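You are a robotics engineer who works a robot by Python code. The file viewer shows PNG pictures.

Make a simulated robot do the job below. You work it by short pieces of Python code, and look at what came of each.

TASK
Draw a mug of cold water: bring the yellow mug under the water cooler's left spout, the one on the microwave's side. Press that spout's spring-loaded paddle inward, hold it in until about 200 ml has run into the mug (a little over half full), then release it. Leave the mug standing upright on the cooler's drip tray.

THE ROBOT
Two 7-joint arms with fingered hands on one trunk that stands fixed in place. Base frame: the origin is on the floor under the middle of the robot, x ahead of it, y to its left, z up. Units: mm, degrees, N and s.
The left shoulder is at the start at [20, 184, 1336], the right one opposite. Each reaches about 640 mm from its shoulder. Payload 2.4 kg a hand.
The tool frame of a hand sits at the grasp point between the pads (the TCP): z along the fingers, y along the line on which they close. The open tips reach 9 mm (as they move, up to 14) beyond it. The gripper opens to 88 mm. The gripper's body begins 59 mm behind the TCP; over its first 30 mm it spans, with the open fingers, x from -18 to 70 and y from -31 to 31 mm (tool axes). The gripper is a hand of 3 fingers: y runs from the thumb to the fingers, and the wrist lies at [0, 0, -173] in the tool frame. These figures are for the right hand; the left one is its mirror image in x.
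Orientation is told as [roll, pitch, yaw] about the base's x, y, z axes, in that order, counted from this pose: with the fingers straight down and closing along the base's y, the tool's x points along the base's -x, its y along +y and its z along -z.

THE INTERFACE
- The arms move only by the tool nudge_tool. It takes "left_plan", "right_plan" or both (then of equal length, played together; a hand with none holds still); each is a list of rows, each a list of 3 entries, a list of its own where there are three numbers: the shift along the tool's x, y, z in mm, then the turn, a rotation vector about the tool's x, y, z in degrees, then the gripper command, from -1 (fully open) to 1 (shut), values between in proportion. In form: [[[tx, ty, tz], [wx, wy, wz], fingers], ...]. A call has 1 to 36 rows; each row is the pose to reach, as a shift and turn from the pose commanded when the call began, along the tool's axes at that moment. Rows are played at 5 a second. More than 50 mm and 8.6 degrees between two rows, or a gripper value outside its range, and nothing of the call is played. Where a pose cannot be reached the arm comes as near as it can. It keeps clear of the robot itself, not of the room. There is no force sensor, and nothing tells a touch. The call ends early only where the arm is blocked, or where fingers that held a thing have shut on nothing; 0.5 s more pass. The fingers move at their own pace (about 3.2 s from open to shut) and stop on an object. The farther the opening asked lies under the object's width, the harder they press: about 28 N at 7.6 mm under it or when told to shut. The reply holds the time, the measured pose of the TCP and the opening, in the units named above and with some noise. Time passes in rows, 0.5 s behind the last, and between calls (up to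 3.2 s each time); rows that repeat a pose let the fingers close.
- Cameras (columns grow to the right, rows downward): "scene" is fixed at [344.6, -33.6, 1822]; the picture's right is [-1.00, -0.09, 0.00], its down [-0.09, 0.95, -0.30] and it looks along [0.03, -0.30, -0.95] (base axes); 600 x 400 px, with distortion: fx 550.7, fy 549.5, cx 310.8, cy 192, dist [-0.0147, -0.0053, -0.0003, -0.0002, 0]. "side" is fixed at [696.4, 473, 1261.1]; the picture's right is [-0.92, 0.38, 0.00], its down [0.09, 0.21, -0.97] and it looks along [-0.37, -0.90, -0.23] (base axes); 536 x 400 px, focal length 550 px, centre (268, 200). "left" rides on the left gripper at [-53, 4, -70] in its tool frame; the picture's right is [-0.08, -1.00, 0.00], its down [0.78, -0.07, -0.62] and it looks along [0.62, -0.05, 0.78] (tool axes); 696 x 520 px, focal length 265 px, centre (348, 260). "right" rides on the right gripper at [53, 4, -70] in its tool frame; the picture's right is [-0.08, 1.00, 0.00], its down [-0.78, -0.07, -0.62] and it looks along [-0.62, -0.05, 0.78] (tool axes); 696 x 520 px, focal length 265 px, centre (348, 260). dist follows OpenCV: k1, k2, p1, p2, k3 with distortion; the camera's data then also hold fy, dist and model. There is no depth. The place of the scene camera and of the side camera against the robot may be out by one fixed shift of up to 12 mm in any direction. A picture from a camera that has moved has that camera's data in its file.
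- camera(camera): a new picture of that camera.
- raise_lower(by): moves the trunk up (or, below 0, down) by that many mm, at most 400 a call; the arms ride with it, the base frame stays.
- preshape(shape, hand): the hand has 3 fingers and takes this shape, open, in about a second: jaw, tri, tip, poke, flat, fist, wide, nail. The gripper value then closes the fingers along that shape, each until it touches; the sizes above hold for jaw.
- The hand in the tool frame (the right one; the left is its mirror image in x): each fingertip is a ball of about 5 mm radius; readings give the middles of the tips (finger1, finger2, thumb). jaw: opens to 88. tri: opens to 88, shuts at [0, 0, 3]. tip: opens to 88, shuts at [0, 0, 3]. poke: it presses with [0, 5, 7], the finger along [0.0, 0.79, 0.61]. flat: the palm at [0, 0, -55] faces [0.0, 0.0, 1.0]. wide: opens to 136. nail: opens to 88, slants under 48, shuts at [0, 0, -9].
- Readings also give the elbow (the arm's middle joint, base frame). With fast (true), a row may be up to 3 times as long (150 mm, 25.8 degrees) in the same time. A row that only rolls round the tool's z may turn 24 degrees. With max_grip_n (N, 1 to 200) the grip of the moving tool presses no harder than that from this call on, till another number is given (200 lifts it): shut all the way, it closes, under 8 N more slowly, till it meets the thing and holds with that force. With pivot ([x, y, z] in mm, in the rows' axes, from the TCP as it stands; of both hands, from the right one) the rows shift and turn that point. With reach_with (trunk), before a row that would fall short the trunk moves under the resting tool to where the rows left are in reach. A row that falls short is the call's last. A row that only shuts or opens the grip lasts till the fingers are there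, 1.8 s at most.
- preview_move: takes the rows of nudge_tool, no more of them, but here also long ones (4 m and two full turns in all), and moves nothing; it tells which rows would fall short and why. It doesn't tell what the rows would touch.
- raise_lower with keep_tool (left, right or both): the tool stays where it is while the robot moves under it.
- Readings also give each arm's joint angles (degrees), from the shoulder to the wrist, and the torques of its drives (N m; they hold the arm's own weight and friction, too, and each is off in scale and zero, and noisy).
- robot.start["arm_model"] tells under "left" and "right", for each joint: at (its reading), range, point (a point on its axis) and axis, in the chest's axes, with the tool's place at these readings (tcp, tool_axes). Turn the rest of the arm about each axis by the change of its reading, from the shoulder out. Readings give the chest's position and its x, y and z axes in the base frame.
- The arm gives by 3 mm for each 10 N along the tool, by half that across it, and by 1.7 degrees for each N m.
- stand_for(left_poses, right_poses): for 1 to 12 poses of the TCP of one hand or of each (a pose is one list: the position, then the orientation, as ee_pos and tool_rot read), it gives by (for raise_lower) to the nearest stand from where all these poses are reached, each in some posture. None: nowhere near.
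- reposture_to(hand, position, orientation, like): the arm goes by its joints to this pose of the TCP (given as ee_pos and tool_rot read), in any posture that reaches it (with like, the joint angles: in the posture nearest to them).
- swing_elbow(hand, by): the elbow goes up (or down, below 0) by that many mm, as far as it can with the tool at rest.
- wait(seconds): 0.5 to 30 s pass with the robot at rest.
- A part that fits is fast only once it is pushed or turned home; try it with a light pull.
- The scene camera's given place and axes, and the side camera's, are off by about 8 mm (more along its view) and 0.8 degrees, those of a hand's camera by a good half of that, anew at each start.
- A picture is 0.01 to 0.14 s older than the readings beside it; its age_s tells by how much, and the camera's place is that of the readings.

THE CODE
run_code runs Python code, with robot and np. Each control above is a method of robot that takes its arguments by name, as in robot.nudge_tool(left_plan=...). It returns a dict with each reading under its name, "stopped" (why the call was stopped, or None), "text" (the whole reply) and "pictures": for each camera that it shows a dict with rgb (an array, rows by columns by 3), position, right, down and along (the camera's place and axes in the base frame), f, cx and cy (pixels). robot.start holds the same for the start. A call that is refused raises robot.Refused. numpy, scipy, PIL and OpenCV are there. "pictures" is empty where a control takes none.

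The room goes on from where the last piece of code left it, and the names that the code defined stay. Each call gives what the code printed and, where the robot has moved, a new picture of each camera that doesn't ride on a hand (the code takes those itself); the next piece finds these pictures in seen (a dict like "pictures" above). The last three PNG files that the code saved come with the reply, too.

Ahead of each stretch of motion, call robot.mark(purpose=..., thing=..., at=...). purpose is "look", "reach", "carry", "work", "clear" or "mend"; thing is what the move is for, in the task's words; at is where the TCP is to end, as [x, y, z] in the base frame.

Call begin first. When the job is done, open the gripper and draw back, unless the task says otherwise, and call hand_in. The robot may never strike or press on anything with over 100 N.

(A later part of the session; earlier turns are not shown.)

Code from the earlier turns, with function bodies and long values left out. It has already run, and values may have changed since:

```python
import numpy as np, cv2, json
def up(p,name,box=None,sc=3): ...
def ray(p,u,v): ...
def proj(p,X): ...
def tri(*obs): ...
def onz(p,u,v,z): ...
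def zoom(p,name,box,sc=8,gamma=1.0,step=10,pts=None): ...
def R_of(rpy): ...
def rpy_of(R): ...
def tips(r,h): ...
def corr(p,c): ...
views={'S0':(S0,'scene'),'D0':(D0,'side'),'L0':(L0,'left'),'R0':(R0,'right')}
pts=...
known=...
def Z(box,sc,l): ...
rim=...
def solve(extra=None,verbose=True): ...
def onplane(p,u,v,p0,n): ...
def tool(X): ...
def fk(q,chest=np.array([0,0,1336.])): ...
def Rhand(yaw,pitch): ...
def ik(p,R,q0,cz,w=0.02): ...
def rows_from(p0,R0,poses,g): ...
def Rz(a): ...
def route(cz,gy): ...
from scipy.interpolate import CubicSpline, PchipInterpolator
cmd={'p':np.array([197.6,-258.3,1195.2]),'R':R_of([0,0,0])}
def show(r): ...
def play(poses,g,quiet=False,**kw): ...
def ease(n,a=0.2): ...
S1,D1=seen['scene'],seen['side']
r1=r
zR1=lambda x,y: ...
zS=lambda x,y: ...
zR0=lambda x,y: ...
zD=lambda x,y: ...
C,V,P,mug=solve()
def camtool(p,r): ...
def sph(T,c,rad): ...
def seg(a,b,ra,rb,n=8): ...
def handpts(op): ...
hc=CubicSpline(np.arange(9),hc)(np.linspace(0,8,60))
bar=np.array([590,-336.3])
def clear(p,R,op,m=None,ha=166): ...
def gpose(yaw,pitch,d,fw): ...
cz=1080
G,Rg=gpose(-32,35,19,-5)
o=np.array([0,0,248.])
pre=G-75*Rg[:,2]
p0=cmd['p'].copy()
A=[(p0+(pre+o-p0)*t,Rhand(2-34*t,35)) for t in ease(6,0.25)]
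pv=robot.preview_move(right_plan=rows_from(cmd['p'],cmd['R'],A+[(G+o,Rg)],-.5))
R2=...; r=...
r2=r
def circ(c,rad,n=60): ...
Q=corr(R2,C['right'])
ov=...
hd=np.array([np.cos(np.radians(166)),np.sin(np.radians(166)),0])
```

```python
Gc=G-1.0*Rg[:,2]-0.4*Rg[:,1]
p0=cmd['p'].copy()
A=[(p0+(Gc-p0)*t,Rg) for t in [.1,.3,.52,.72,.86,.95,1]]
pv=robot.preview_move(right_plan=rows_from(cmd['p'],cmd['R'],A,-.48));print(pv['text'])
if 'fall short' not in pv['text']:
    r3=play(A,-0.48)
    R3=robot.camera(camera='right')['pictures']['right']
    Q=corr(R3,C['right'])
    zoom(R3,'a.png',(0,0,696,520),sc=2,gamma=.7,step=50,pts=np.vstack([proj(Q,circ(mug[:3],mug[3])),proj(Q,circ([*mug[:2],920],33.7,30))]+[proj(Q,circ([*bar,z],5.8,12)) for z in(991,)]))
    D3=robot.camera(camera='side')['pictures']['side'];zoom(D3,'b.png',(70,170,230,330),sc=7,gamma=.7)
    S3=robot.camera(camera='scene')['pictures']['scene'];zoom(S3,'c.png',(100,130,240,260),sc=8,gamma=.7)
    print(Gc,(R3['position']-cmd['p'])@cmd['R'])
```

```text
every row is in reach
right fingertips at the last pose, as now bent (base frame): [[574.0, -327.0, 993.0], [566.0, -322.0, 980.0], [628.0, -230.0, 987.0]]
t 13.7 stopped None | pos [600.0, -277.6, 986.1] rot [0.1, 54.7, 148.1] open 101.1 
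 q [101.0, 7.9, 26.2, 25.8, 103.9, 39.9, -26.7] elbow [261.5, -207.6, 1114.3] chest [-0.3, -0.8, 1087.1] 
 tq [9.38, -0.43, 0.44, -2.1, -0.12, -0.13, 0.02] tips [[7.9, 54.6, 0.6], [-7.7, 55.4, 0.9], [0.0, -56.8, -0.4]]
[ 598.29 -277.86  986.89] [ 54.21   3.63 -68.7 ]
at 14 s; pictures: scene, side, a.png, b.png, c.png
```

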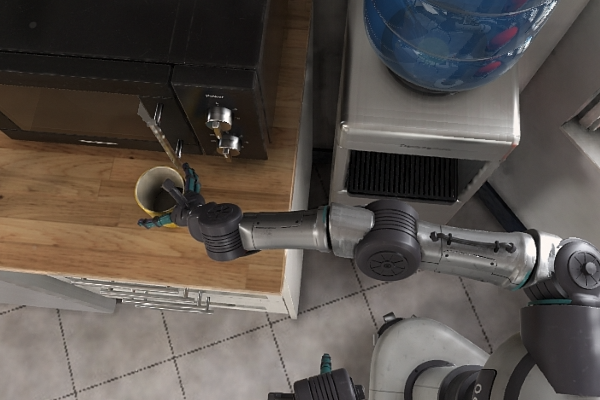

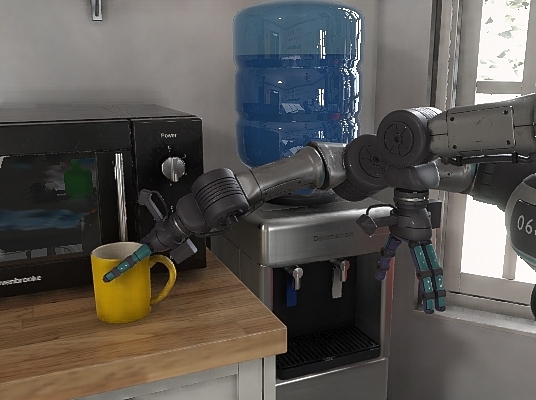

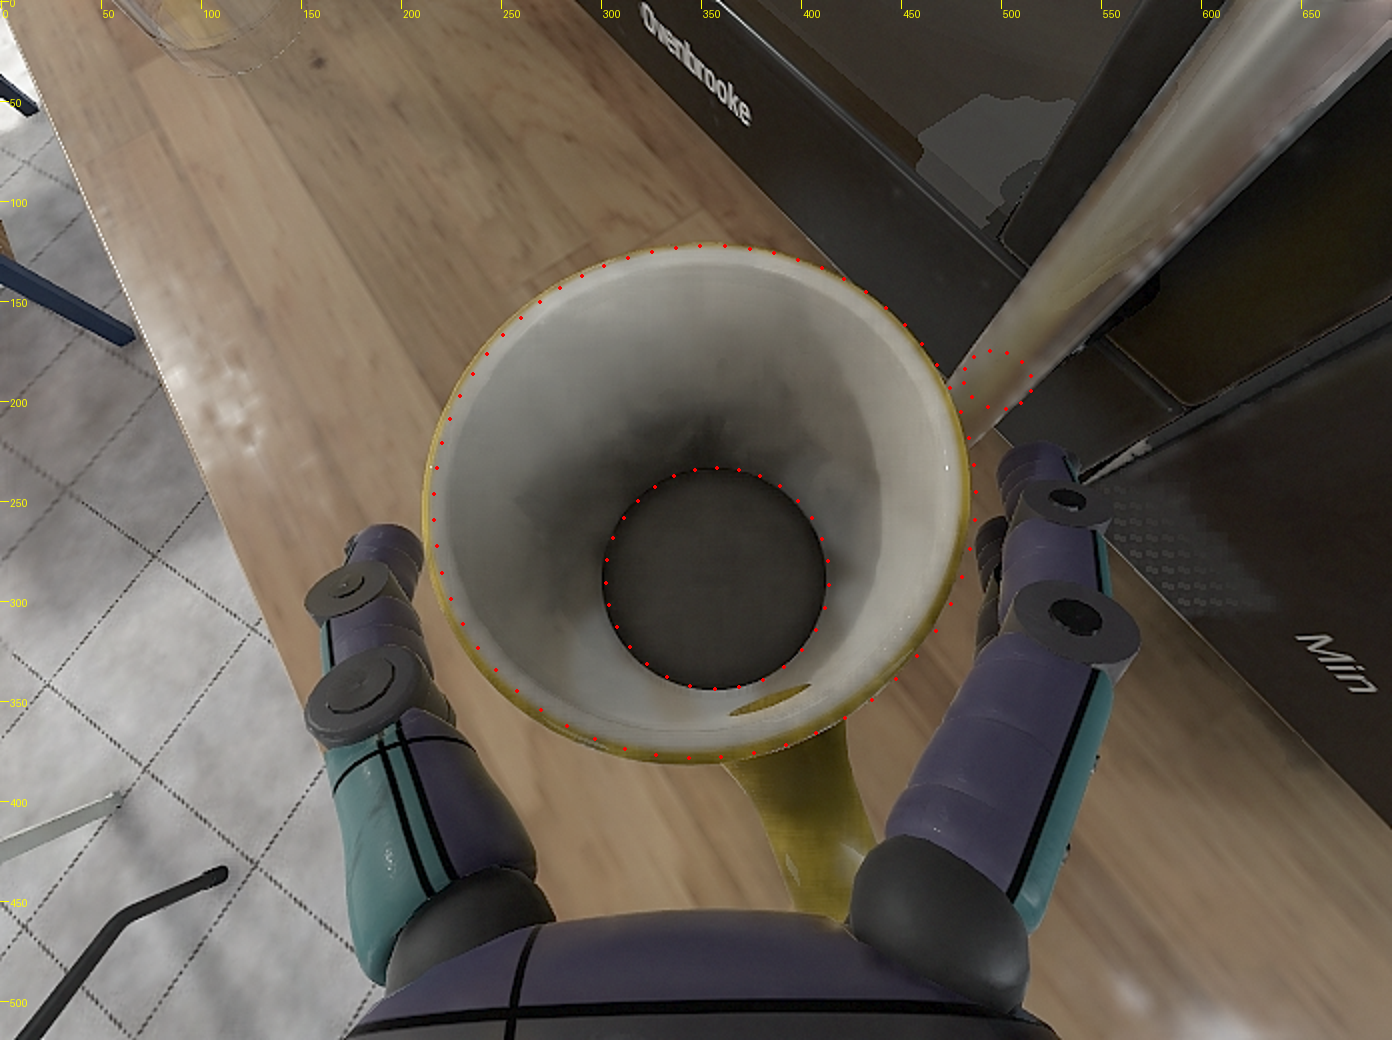

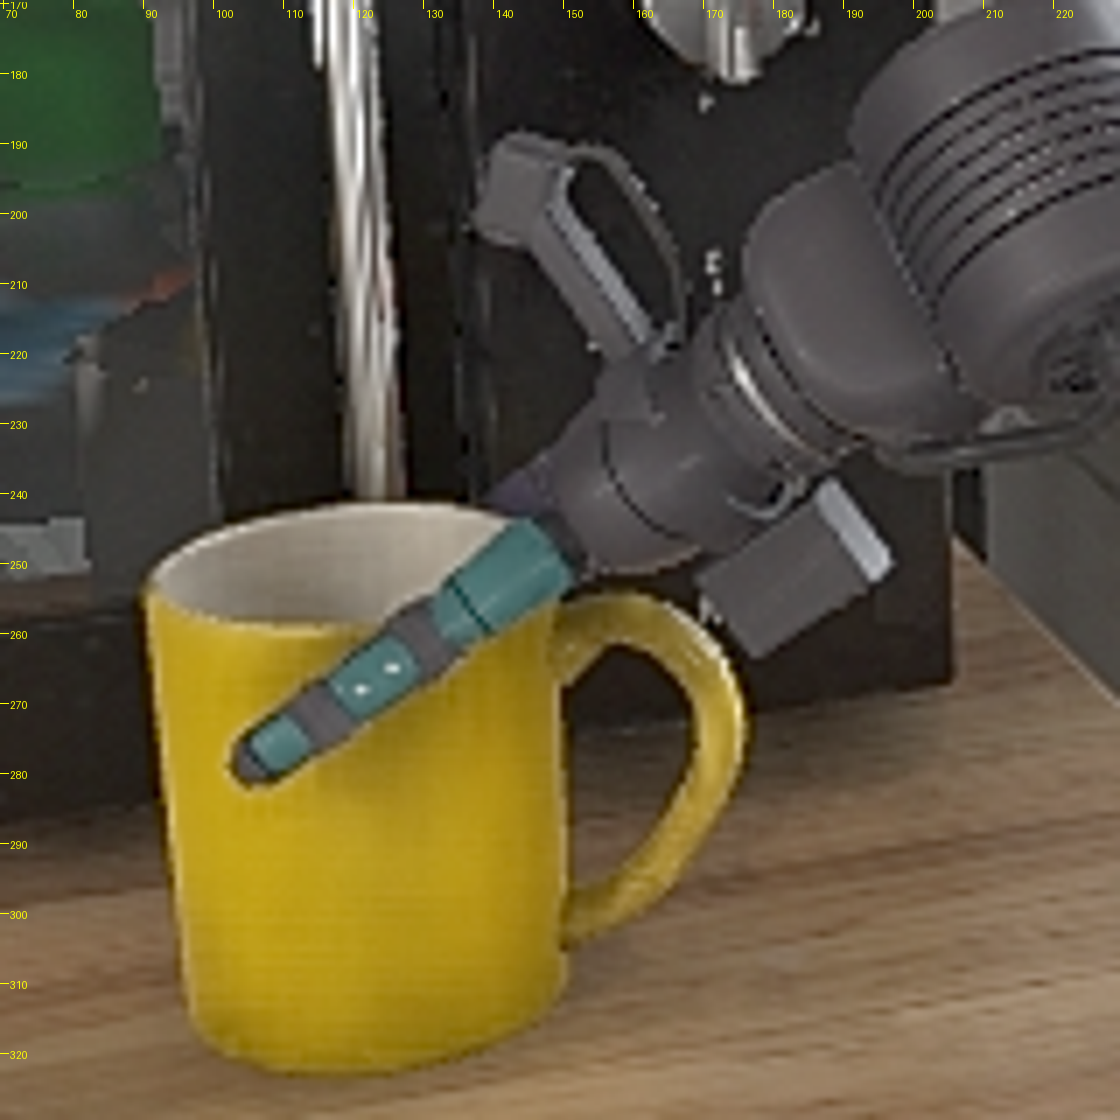

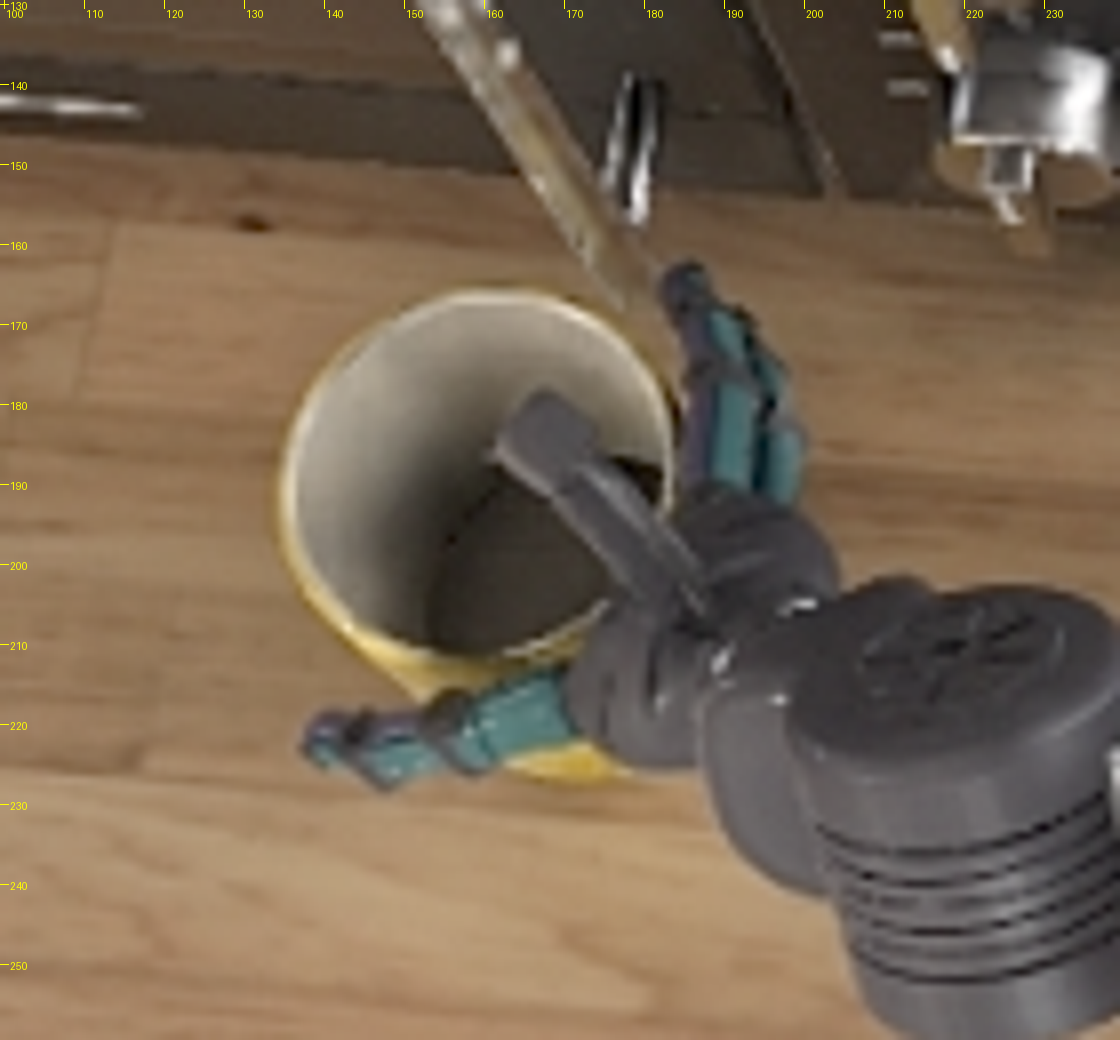

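```python
r4=play([(cmd['p'].copy(),cmd['R'])],1)
R4=robot.camera(camera='right')['pictures']['right']
Q=corr(R4,C['right'])
zoom(R4,'a.png',(0,0,696,520),sc=2,gamma=.7,step=50,pts=np.vstack([proj(Q,circ(mug[:3],mug[3])),proj(Q,circ([*mug[:2],920],33.7,30))]))
D4=robot.camera(camera='side')['pictures']['side'];zoom(D4,'b.png',(70,170,230,330),sc=7,gamma=.7)
```

```text
t 15.6 stopped None | pos [599.9, -277.2, 986.0] rot [0.0, 54.8, 148.1] open 69.1 
 q [101.1, 7.9, 26.1, 26.0, 103.8, 39.8, -26.5] elbow [261.5, -207.6, 1114.3] chest [-0.4, -0.8, 1087.1] 
 tq [9.5, 0.13, 0.36, -2.59, -0.21, -0.19, -0.02] tips [[8.8, 40.9, 2.9], [-7.6, 40.1, 2.9], [0.3, -43.4, 2.6]]
at 16 s; pictures: scene, side, a.png, b.png
```

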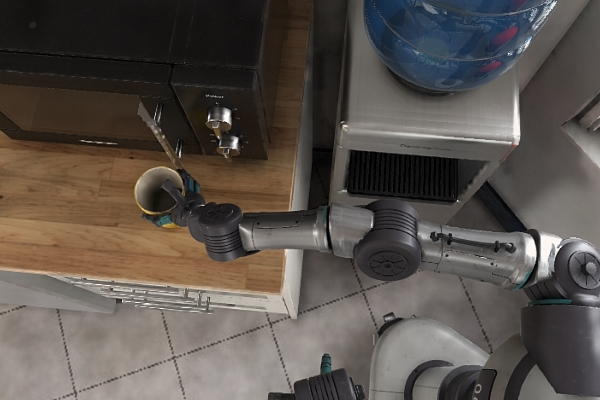

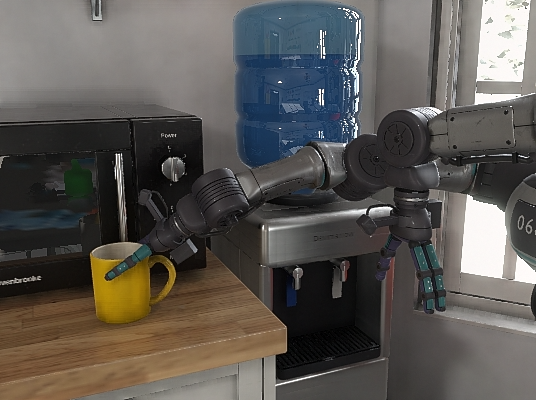

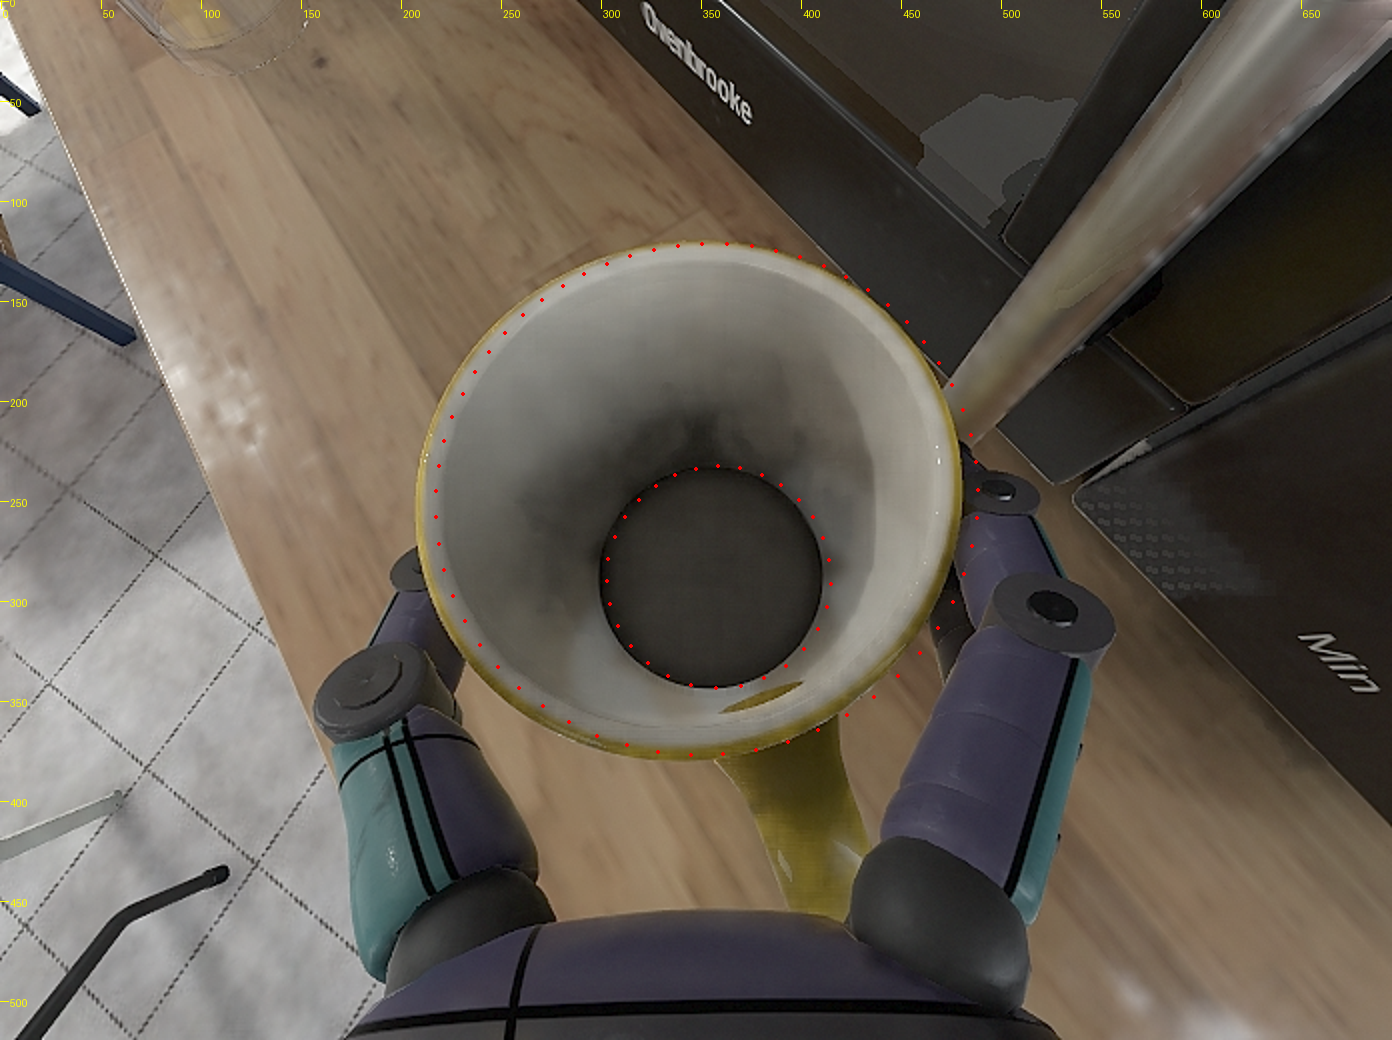

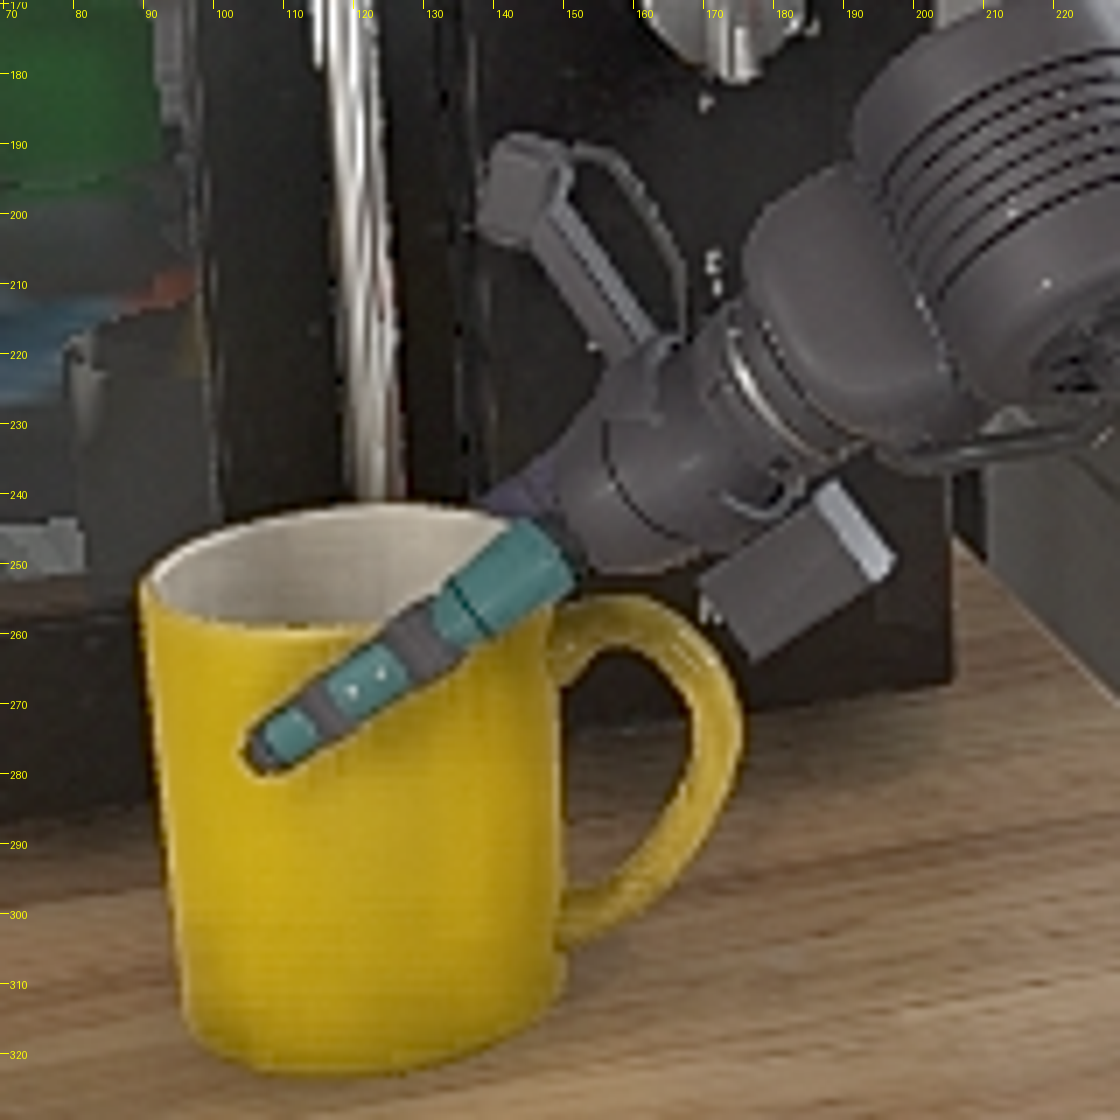

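```python
robot.mark(purpose='carry',thing='yellow mug',at=[233,-445,757])
p0=cmd['p'].copy()
A=[(p0+np.array(d),Rg) for d in [(0,0,3),(-3,1,10),(-11,4,18),(-22,7,23),(-30,8,25)]]
r5=play(A,1)
R5=robot.camera(camera='right')['pictures']['right']
zoom(R5,'a.png',(0,0,696,520),sc=2,gamma=.7,step=50)
D5=robot.camera(camera='side')['pictures']['side'];zoom(D5,'b.png',(80,160,240,330),sc=7,gamma=.7)
```

```text
t 17.0 stopped None | pos [569.6, -268.9, 1010.5] rot [0.0, 54.8, 148.1] open 68.4 
 q [119.1, 10.3, 17.6, 56.9, 94.2, 37.3, -5.1] elbow [239.1, -218.0, 1181.5] chest [-0.3, -0.9, 1087.1] 
 tq [9.87, -0.13, 0.95, -3.5, -0.27, 0.02, -0.03] tips [[8.8, 40.9, 2.9], [-7.6, 40.1, 2.9], [0.5, -41.2, 2.6]]
at 17 s; pictures: scene, side, a.png, b.png
```

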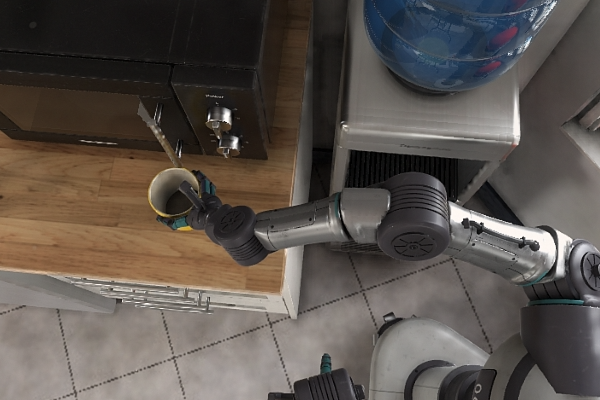

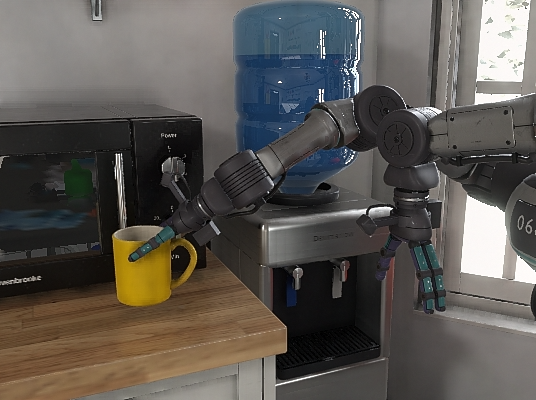

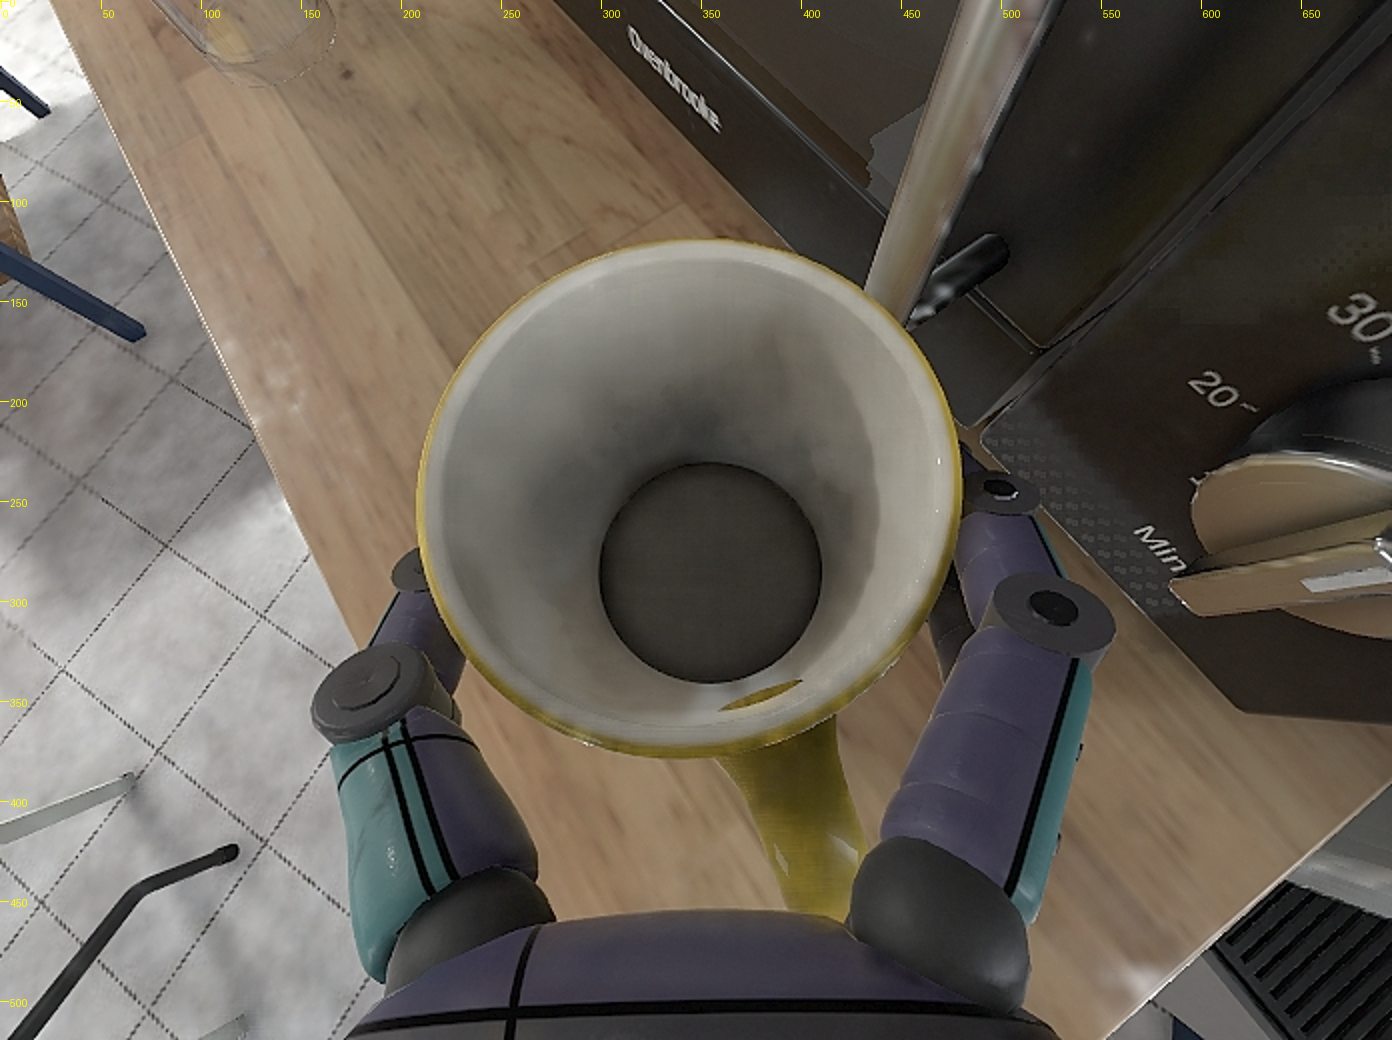

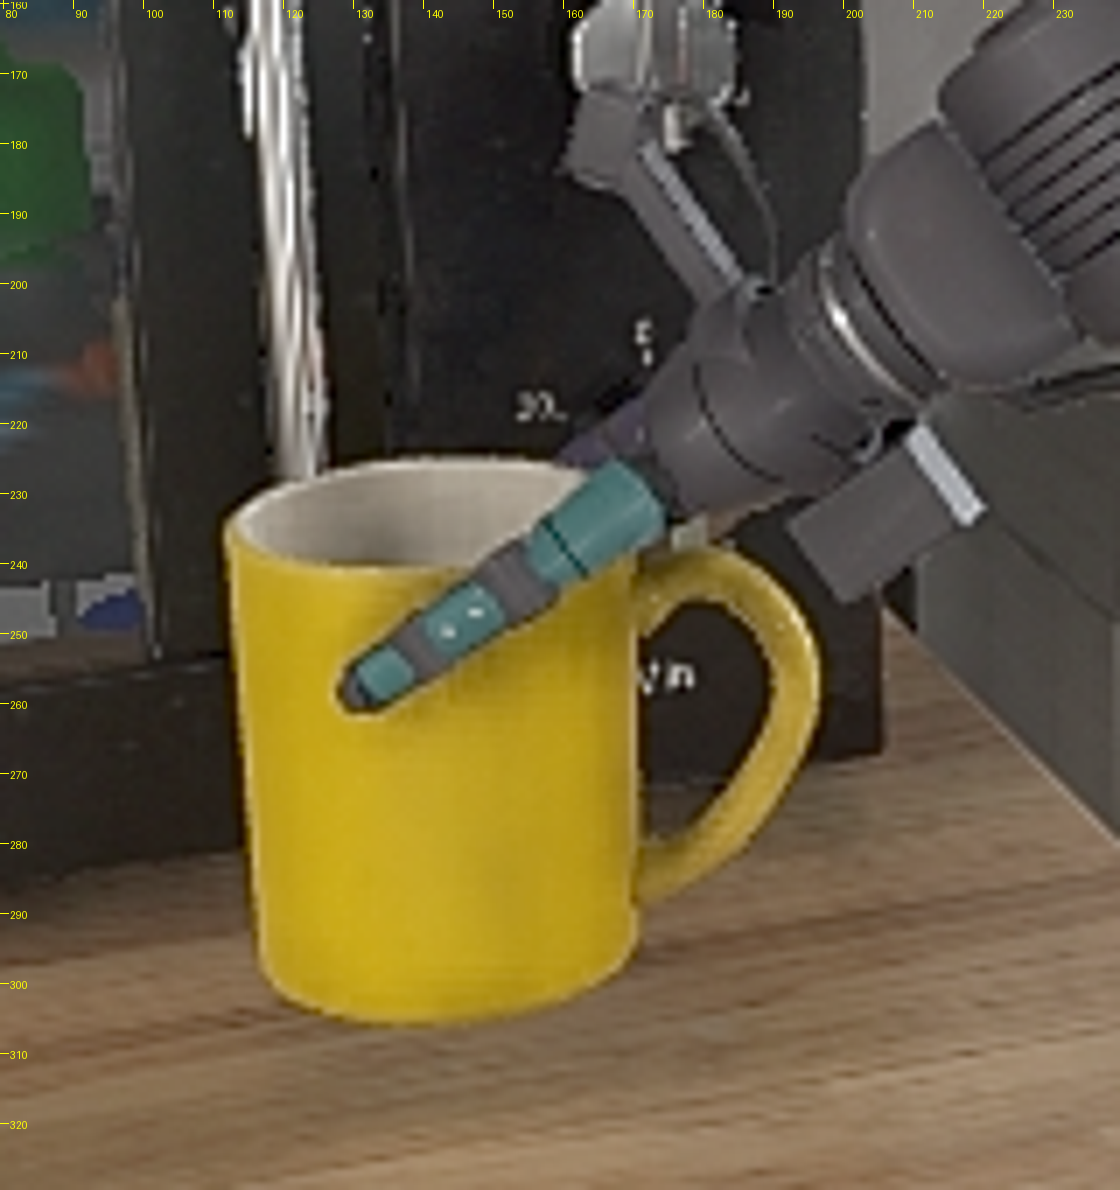

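```python
W=np.array([[*cmd['p'],-32],[480,-268,1015,-38],[385,-282,1012,-52],[335,-296,988,-62],[292,-315,920,-73],[252,-335,825,-85],[235,-355,781,-90],[233,-375,772,-90]])
sl=np.r_[0,np.cumsum(np.linalg.norm(np.diff(W[:,:3],axis=0),axis=1))];sp=PchipInterpolator(sl/sl[-1],W);print(sl[-1])
A=[(w[:3],Rhand(w[3],35)) for w in sp(ease(24,0.2))]
print(robot.preview_move(right_plan=rows_from(cmd['p'],cmd['R'],A+[(np.array([233,-478,752]),Rhand(-90,35))],1))['text'])
q=np.array(r5['right_joint angles'])
for i,(p,R) in enumerate(A+[(np.array([233,y,757]),Rhand(-90,35)) for y in(-400,-425,-450,-475)]):
    q,e=ik(p,R,q,1087,w=.1);J=fk(q,np.array([0,0,1087]))[2]
    if i%2: print(p.round(),q.round(0),round(e,1),'elbow',J[3].round(0),'wrist',J[5].round())
```

```text
502.5605318541287
every row is in reach
right fingertips at the last pose, as now bent (base frame): [[193.0, -485.0, 756.0], [194.0, -476.0, 743.0], [276.0, -481.0, 750.0]]
[ 557. -269. 1013.] [123.  10.  15.  63.  91.  37.   1.] 0.1 elbow [ 233. -220. 1193.] wrist [ 438. -193. 1112.]
[ 525. -268. 1014.] [131.  10.  12.  79.  84.  37.  15.] 0.2 elbow [ 216. -219. 1222.] wrist [ 408. -188. 1113.]
[ 474. -268. 1015.] [140.   9.  10.  97.  77.  42.  30.] 0.1 elbow [ 192. -217. 1251.] wrist [ 363. -180. 1114.]
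[ 421. -275. 1014.] [147.   8.   9. 111.  77.  48.  41.] 0.1 elbow [ 172. -214. 1271.] wrist [ 323. -173. 1113.]
[ 371. -285. 1009.] [151.   7.   8. 122.  79.  53.  50.] 0.0 elbow [ 157. -210. 1283.] wrist [ 289. -170. 1108.]
[ 329. -298.  982.] [149.   6.   7. 129.  80.  57.  64.] 0.1 elbow [ 166. -206. 1277.] wrist [ 266. -172. 1081.]
[ 301. -311.  939.] [139.   6.   5. 131.  77.  60.  78.] 0.1 elbow [ 195. -207. 1250.] wrist [ 254. -177. 1038.]
[ 279. -321.  892.] [127.   7.   4. 129.  75.  62.  89.] 0.0 elbow [ 225. -210. 1211.] wrist [ 247. -183.  991.]
[ 259. -330.  844.] [115.   8.   4. 123.  74.  63.  98.] 0.0 elbow [ 246. -215. 1164.] wrist [ 242. -189.  943.]
[ 241. -345.  797.] [104.  10.   3. 116.  73.  63. 103.] 0.0 elbow [ 255. -225. 1117.] wrist [ 237. -203.  896.]
[ 234. -364.  776.] [ 99.  13.   1. 111.  71.  61. 104.] 0.0 elbow [ 255. -236. 1096.] wrist [ 234. -222.  875.]
[ 233. -375.  772.] [ 98.  14.  -1. 110.  69.  60. 104.] 0.0 elbow [ 253. -242. 1093.] wrist [ 233. -233.  871.]
[ 233 -425  757] [ 94.  20.  -6. 102.  63.  54. 102.] 0.0 elbow [ 245. -268. 1078.] wrist [ 233. -283.  856.]
[ 233 -475  757] [ 94.  26. -11.  96.  58.  48.  98.] 0.0 elbow [ 234. -293. 1075.] wrist [ 233. -333.  856.]
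at 17 s; pictures: scene, side
```

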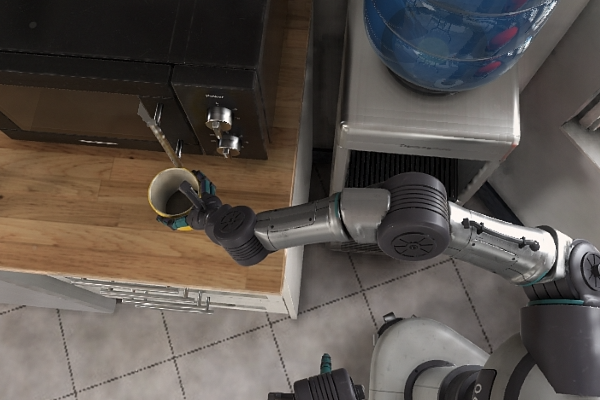

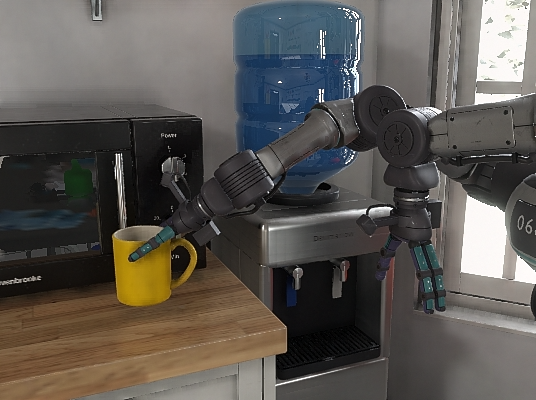

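```python
robot.mark(purpose='carry',thing='yellow mug',at=[233,-445,757])
r6=play(A,1)
R6=robot.camera(camera='right')['pictures']['right']
zoom(R6,'a.png',(0,0,696,520),sc=2,gamma=.6,step=50)
D6=robot.camera(camera='side')['pictures']['side'];zoom(D6,'b.png',(250,190,410,400),sc=7,gamma=0.55)
L6=robot.camera(camera='left')['pictures']['left'];zoom(L6,'c.png',(0,0,696,520),sc=2,gamma=.6,step=50)
```

```text
t 22.1 stopped None | pos [234.3, -374.2, 770.4] rot [-0.1, 54.9, 89.9] open 68.6 
 q [97.0, 12.5, -1.7, 109.1, 69.4, 58.3, 104.3] elbow [254.9, -237.5, 1091.6] chest [-0.0, 0.0, 1089.0] 
 tq [7.59, 0.16, -0.96, -0.37, 0.12, 0.55, -0.03] tips [[8.8, 40.9, 2.9], [-7.6, 40.1, 2.9], [0.5, -41.2, 2.6]]
at 22 s; pictures: scene, side, a.png, b.png, c.png
```

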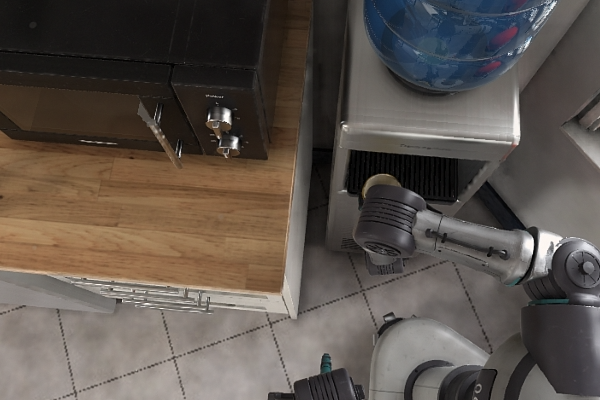

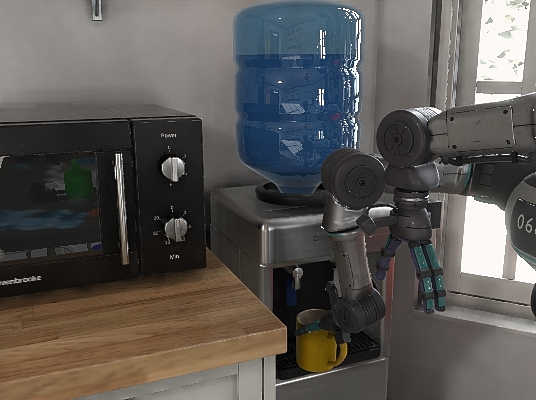

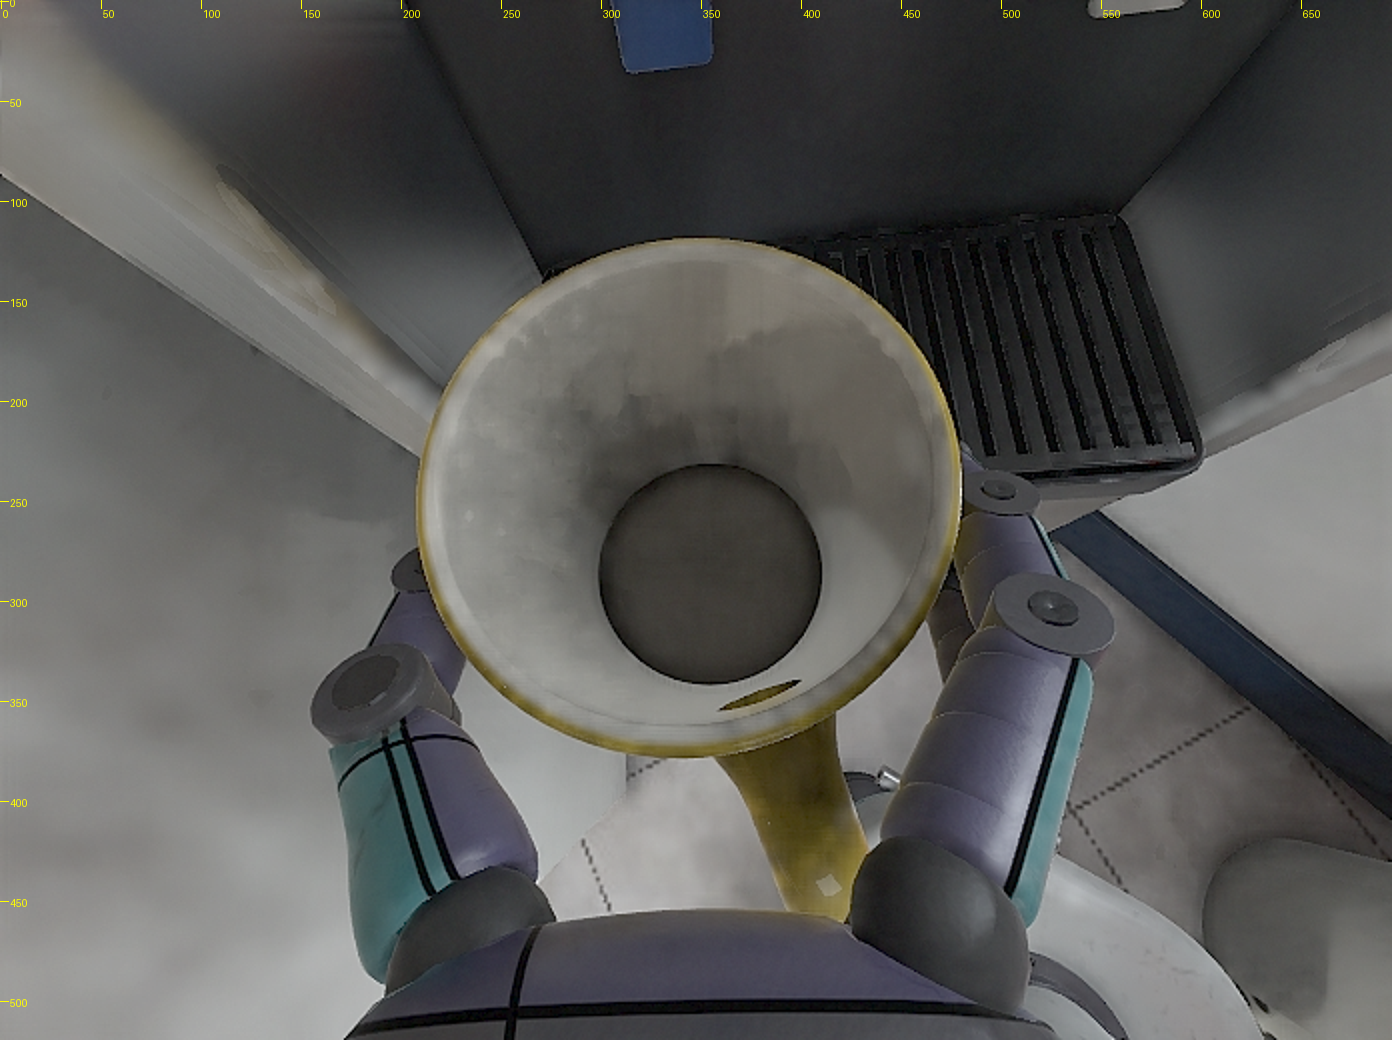

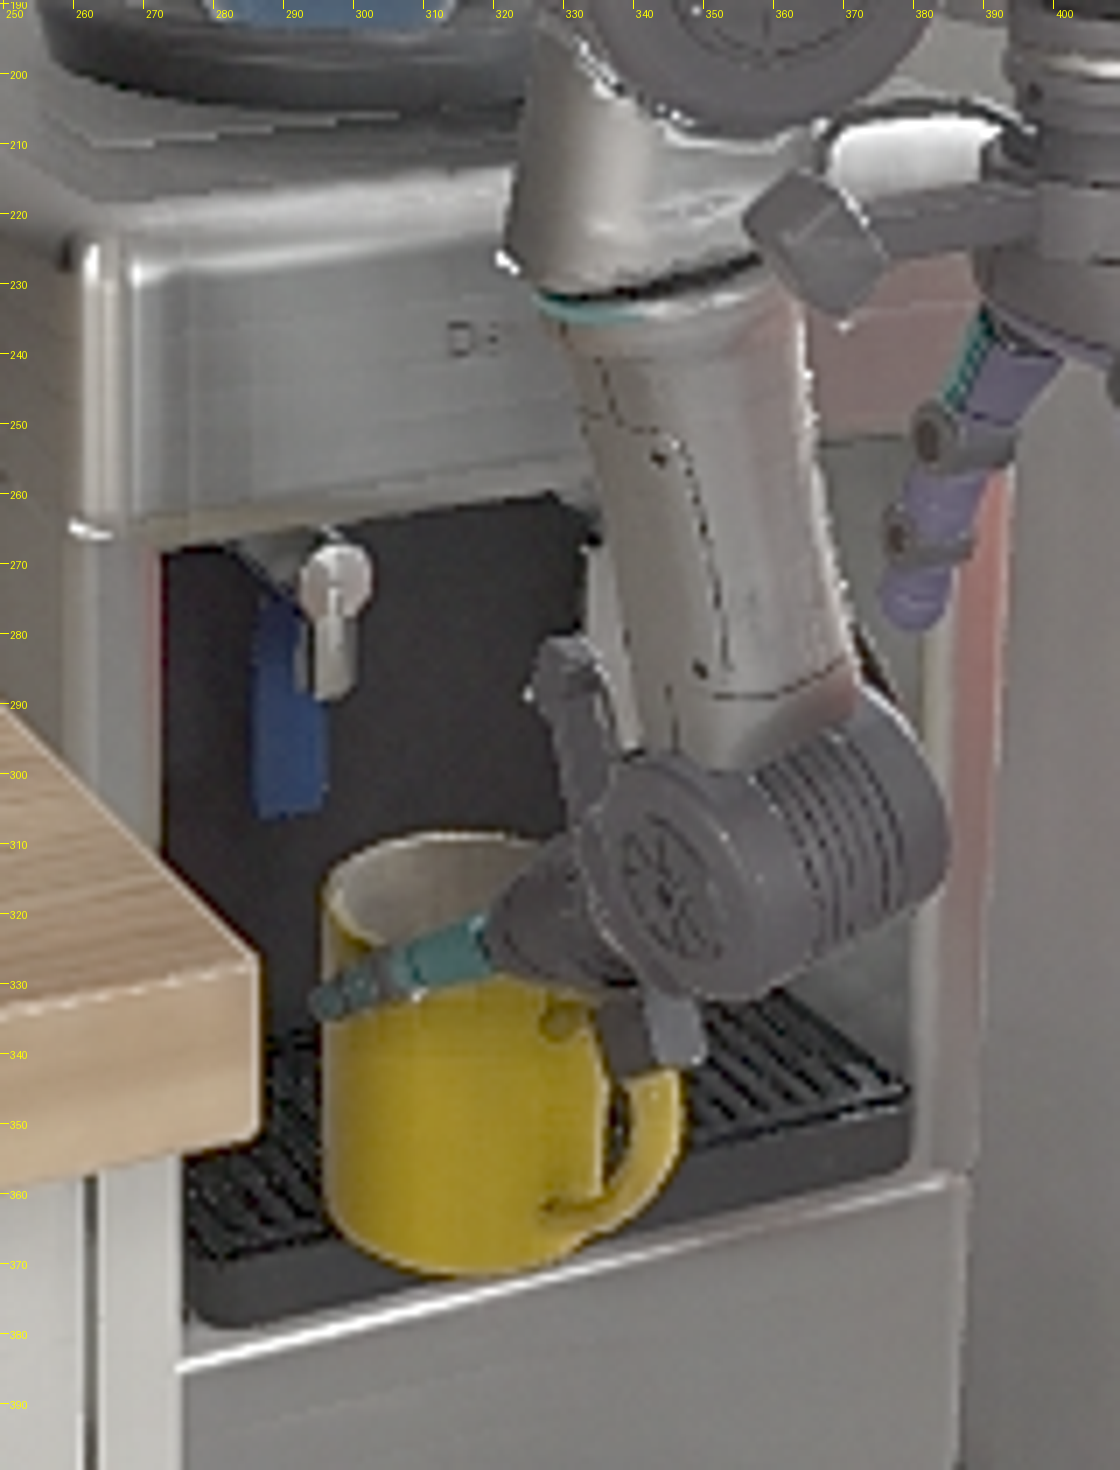

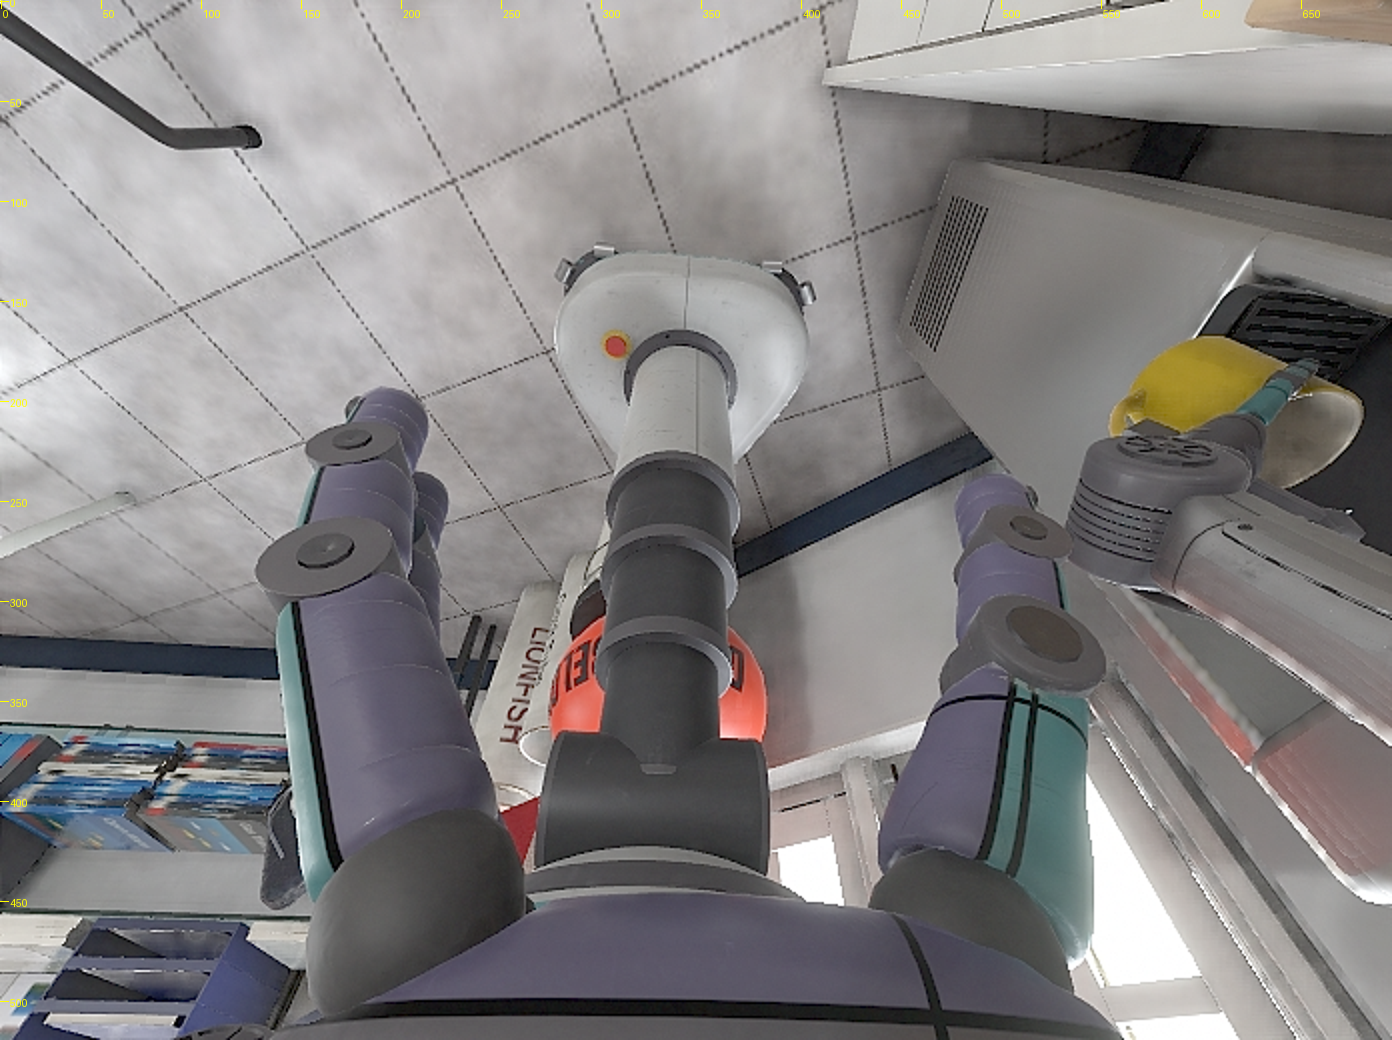

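```python
views['R6']=(R6,'right');views['L6']=(L6,'left');views['R2']=(R2,'right')
pts['pbl']['R6']=(312,37.3);pts['pbr']['R6']=(356.5,31.8);pts['pwl']['R6']=(543,9.7);pts['pwr']['R6']=(590.5,3.7);pts['trayBR']['R6']=(558.5,106)
pts['tA']['L6']=(428,118.5);pts['foot']['L6']=(412,42.5)
rim['R2']=Z((250,40),5,[(505,255),(300,313),(160,430),(87,620),(700,300),(820,415),(868,560)])
tr1=tips(r1,'right');views['D1']=(D1,'side')
known+=[('D1',tr1[0],(161.8,42.5)),('D1',tr1[1],(168.3,51.3)),('D1',tr1[2],(196.0,43.0))]
C,V,P,mug=solve()
zoom(R6,'a.png',(400,80,630,270),sc=6,gamma=.45)
zoom(R6,'b.png',(190,0,400,160),sc=6,gamma=.45)
zoom(L6,'c.png',(540,105,696,260),sc=8,gamma=.55)
```

```text
{'scene': array([-1.38,  1.63,  1.6 ,  0.83,  0.05, -0.1 ]), 'side': array([ 3.59,  7.  , -3.62, -0.19,  0.15,  0.14]), 'left': array([-2.23,  3.3 ,  1.75, -0.58, -0.11, -0.14]), 'right': array([ 0.3 , -3.76, -6.43, -0.3 , -0.14,  0.09])}
mug [ 603.19 -281.36 1005.1    39.56   36.94] [0.68 0.56 0.91 0.27 0.84]
ctop [ 404.98 -152.18  909.18] sd [0.68 0.82 1.09] [0.4, 1.9, 0.2, 0.3, 0.6]
cbot [ 404.73 -151.81  870.6 ] sd [0.88 1.03 1.42] [0.6, 0.3, 0.4]
foot [ 400.78 -192.31    0.29] sd [2.49 2.36 2.02] [0.6, 0.6, 0.1, 0.9]
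tA [ 195.39 -301.61    0.1 ] sd [2.53 2.57 1.99] [0.3, 0.9, 0.3, 1.1]
tB [ -94.8 -435.6   -0.1] sd [3.56 3.5  2.  ] [0.3, 0.6]
tC [ 486.27 -169.14   -0.03] sd [2.59 2.85 2.  ] [0.3, 0.3]
D [ 219.94 -421.46  934.45] sd [0.79 1.26 1.34] [0.1, 0.2, 0.2, 0.1]
mw [ 452.22 -377.11  925.06] sd [1.07 1.15 1.43] [0.3, 0.6, 0.3]
pbl [ 247.04 -493.81  765.99] sd [0.89 2.41 1.9 ] [0.4, 0.7, 0.1]
pbr [ 224.73 -494.29  765.84] sd [0.92 2.86 2.17] [0.6, 0.5, 0.1]
pwl [ 135.21 -495.65  765.39] sd [2.97 4.71 3.17] [0.6, 0.6, 0.2]
pwr [ 112.33 -497.15  764.57] sd [2.94 3.86 2.64] [0.2, 0.1, 0.0]
spout [ 232.62 -472.85  812.84] sd [1.98 4.09 3.23] [0.2, 0.1]
trayBR [  59.66 -524.39  673.58] sd [3.66 4.06 4.16] [0.9, 0.2, 0.2]
trayFL [ 297.07 -412.52  676.69] sd [1.15 1.85 2.39] [0.4, 1.1, 0.1, 0.6]
trayFR [  65.83 -411.76  678.1 ] sd [3.36 4.4  4.16] [0.0, 0.0]
knobU [ 505.92 -346.87 1122.07] sd [0.82 0.6  1.01] [0.6, 0.4, 0.2, 0.5]
knobL [ 505.72 -347.2  1025.35] sd [0.77 0.68 1.18] [0.1, 0.0, 0.2, 0.3]
barTop [ 589.93 -336.3  1135.23] sd [0.88 0.73 1.07] [0.1, 0.2, 0.2]
barBot [ 590.43 -336.71  965.27] sd [1.25 0.93 2.2 ] [0.3, 0.4, 0.1]
knot [ 694.47 -364.47  910.47] sd [4.19 2.76 9.98] [0.1, 0.1]
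postU [ 590.33 -375.13 1116.01] sd [1.05 0.8  1.43] [0.1, 0.2, 0.1]
[('D0', [0.9, 0.7]), ('D0', [-0.4, -0.2]), ('D0', [0.3, -0.1]), ('D0', [0.2, -0.4]), ('D0', [0.7, -0.1]), ('D0', [0.2, 0.1]), ('S0', [0.0, -0.4]), ('S0', [-1.1, 0.4]), ('S0', [0.5, 3.9]), ('L0', [0.5, 0.7]), ('L0', [0.3, -0.9]), ('D1', [-0.2, -0.3]), ('D1', [-0.1, 0.4]), ('D1', [-0.2, -1.0])]
at 22 s; pictures: a.png, b.png, c.png
```

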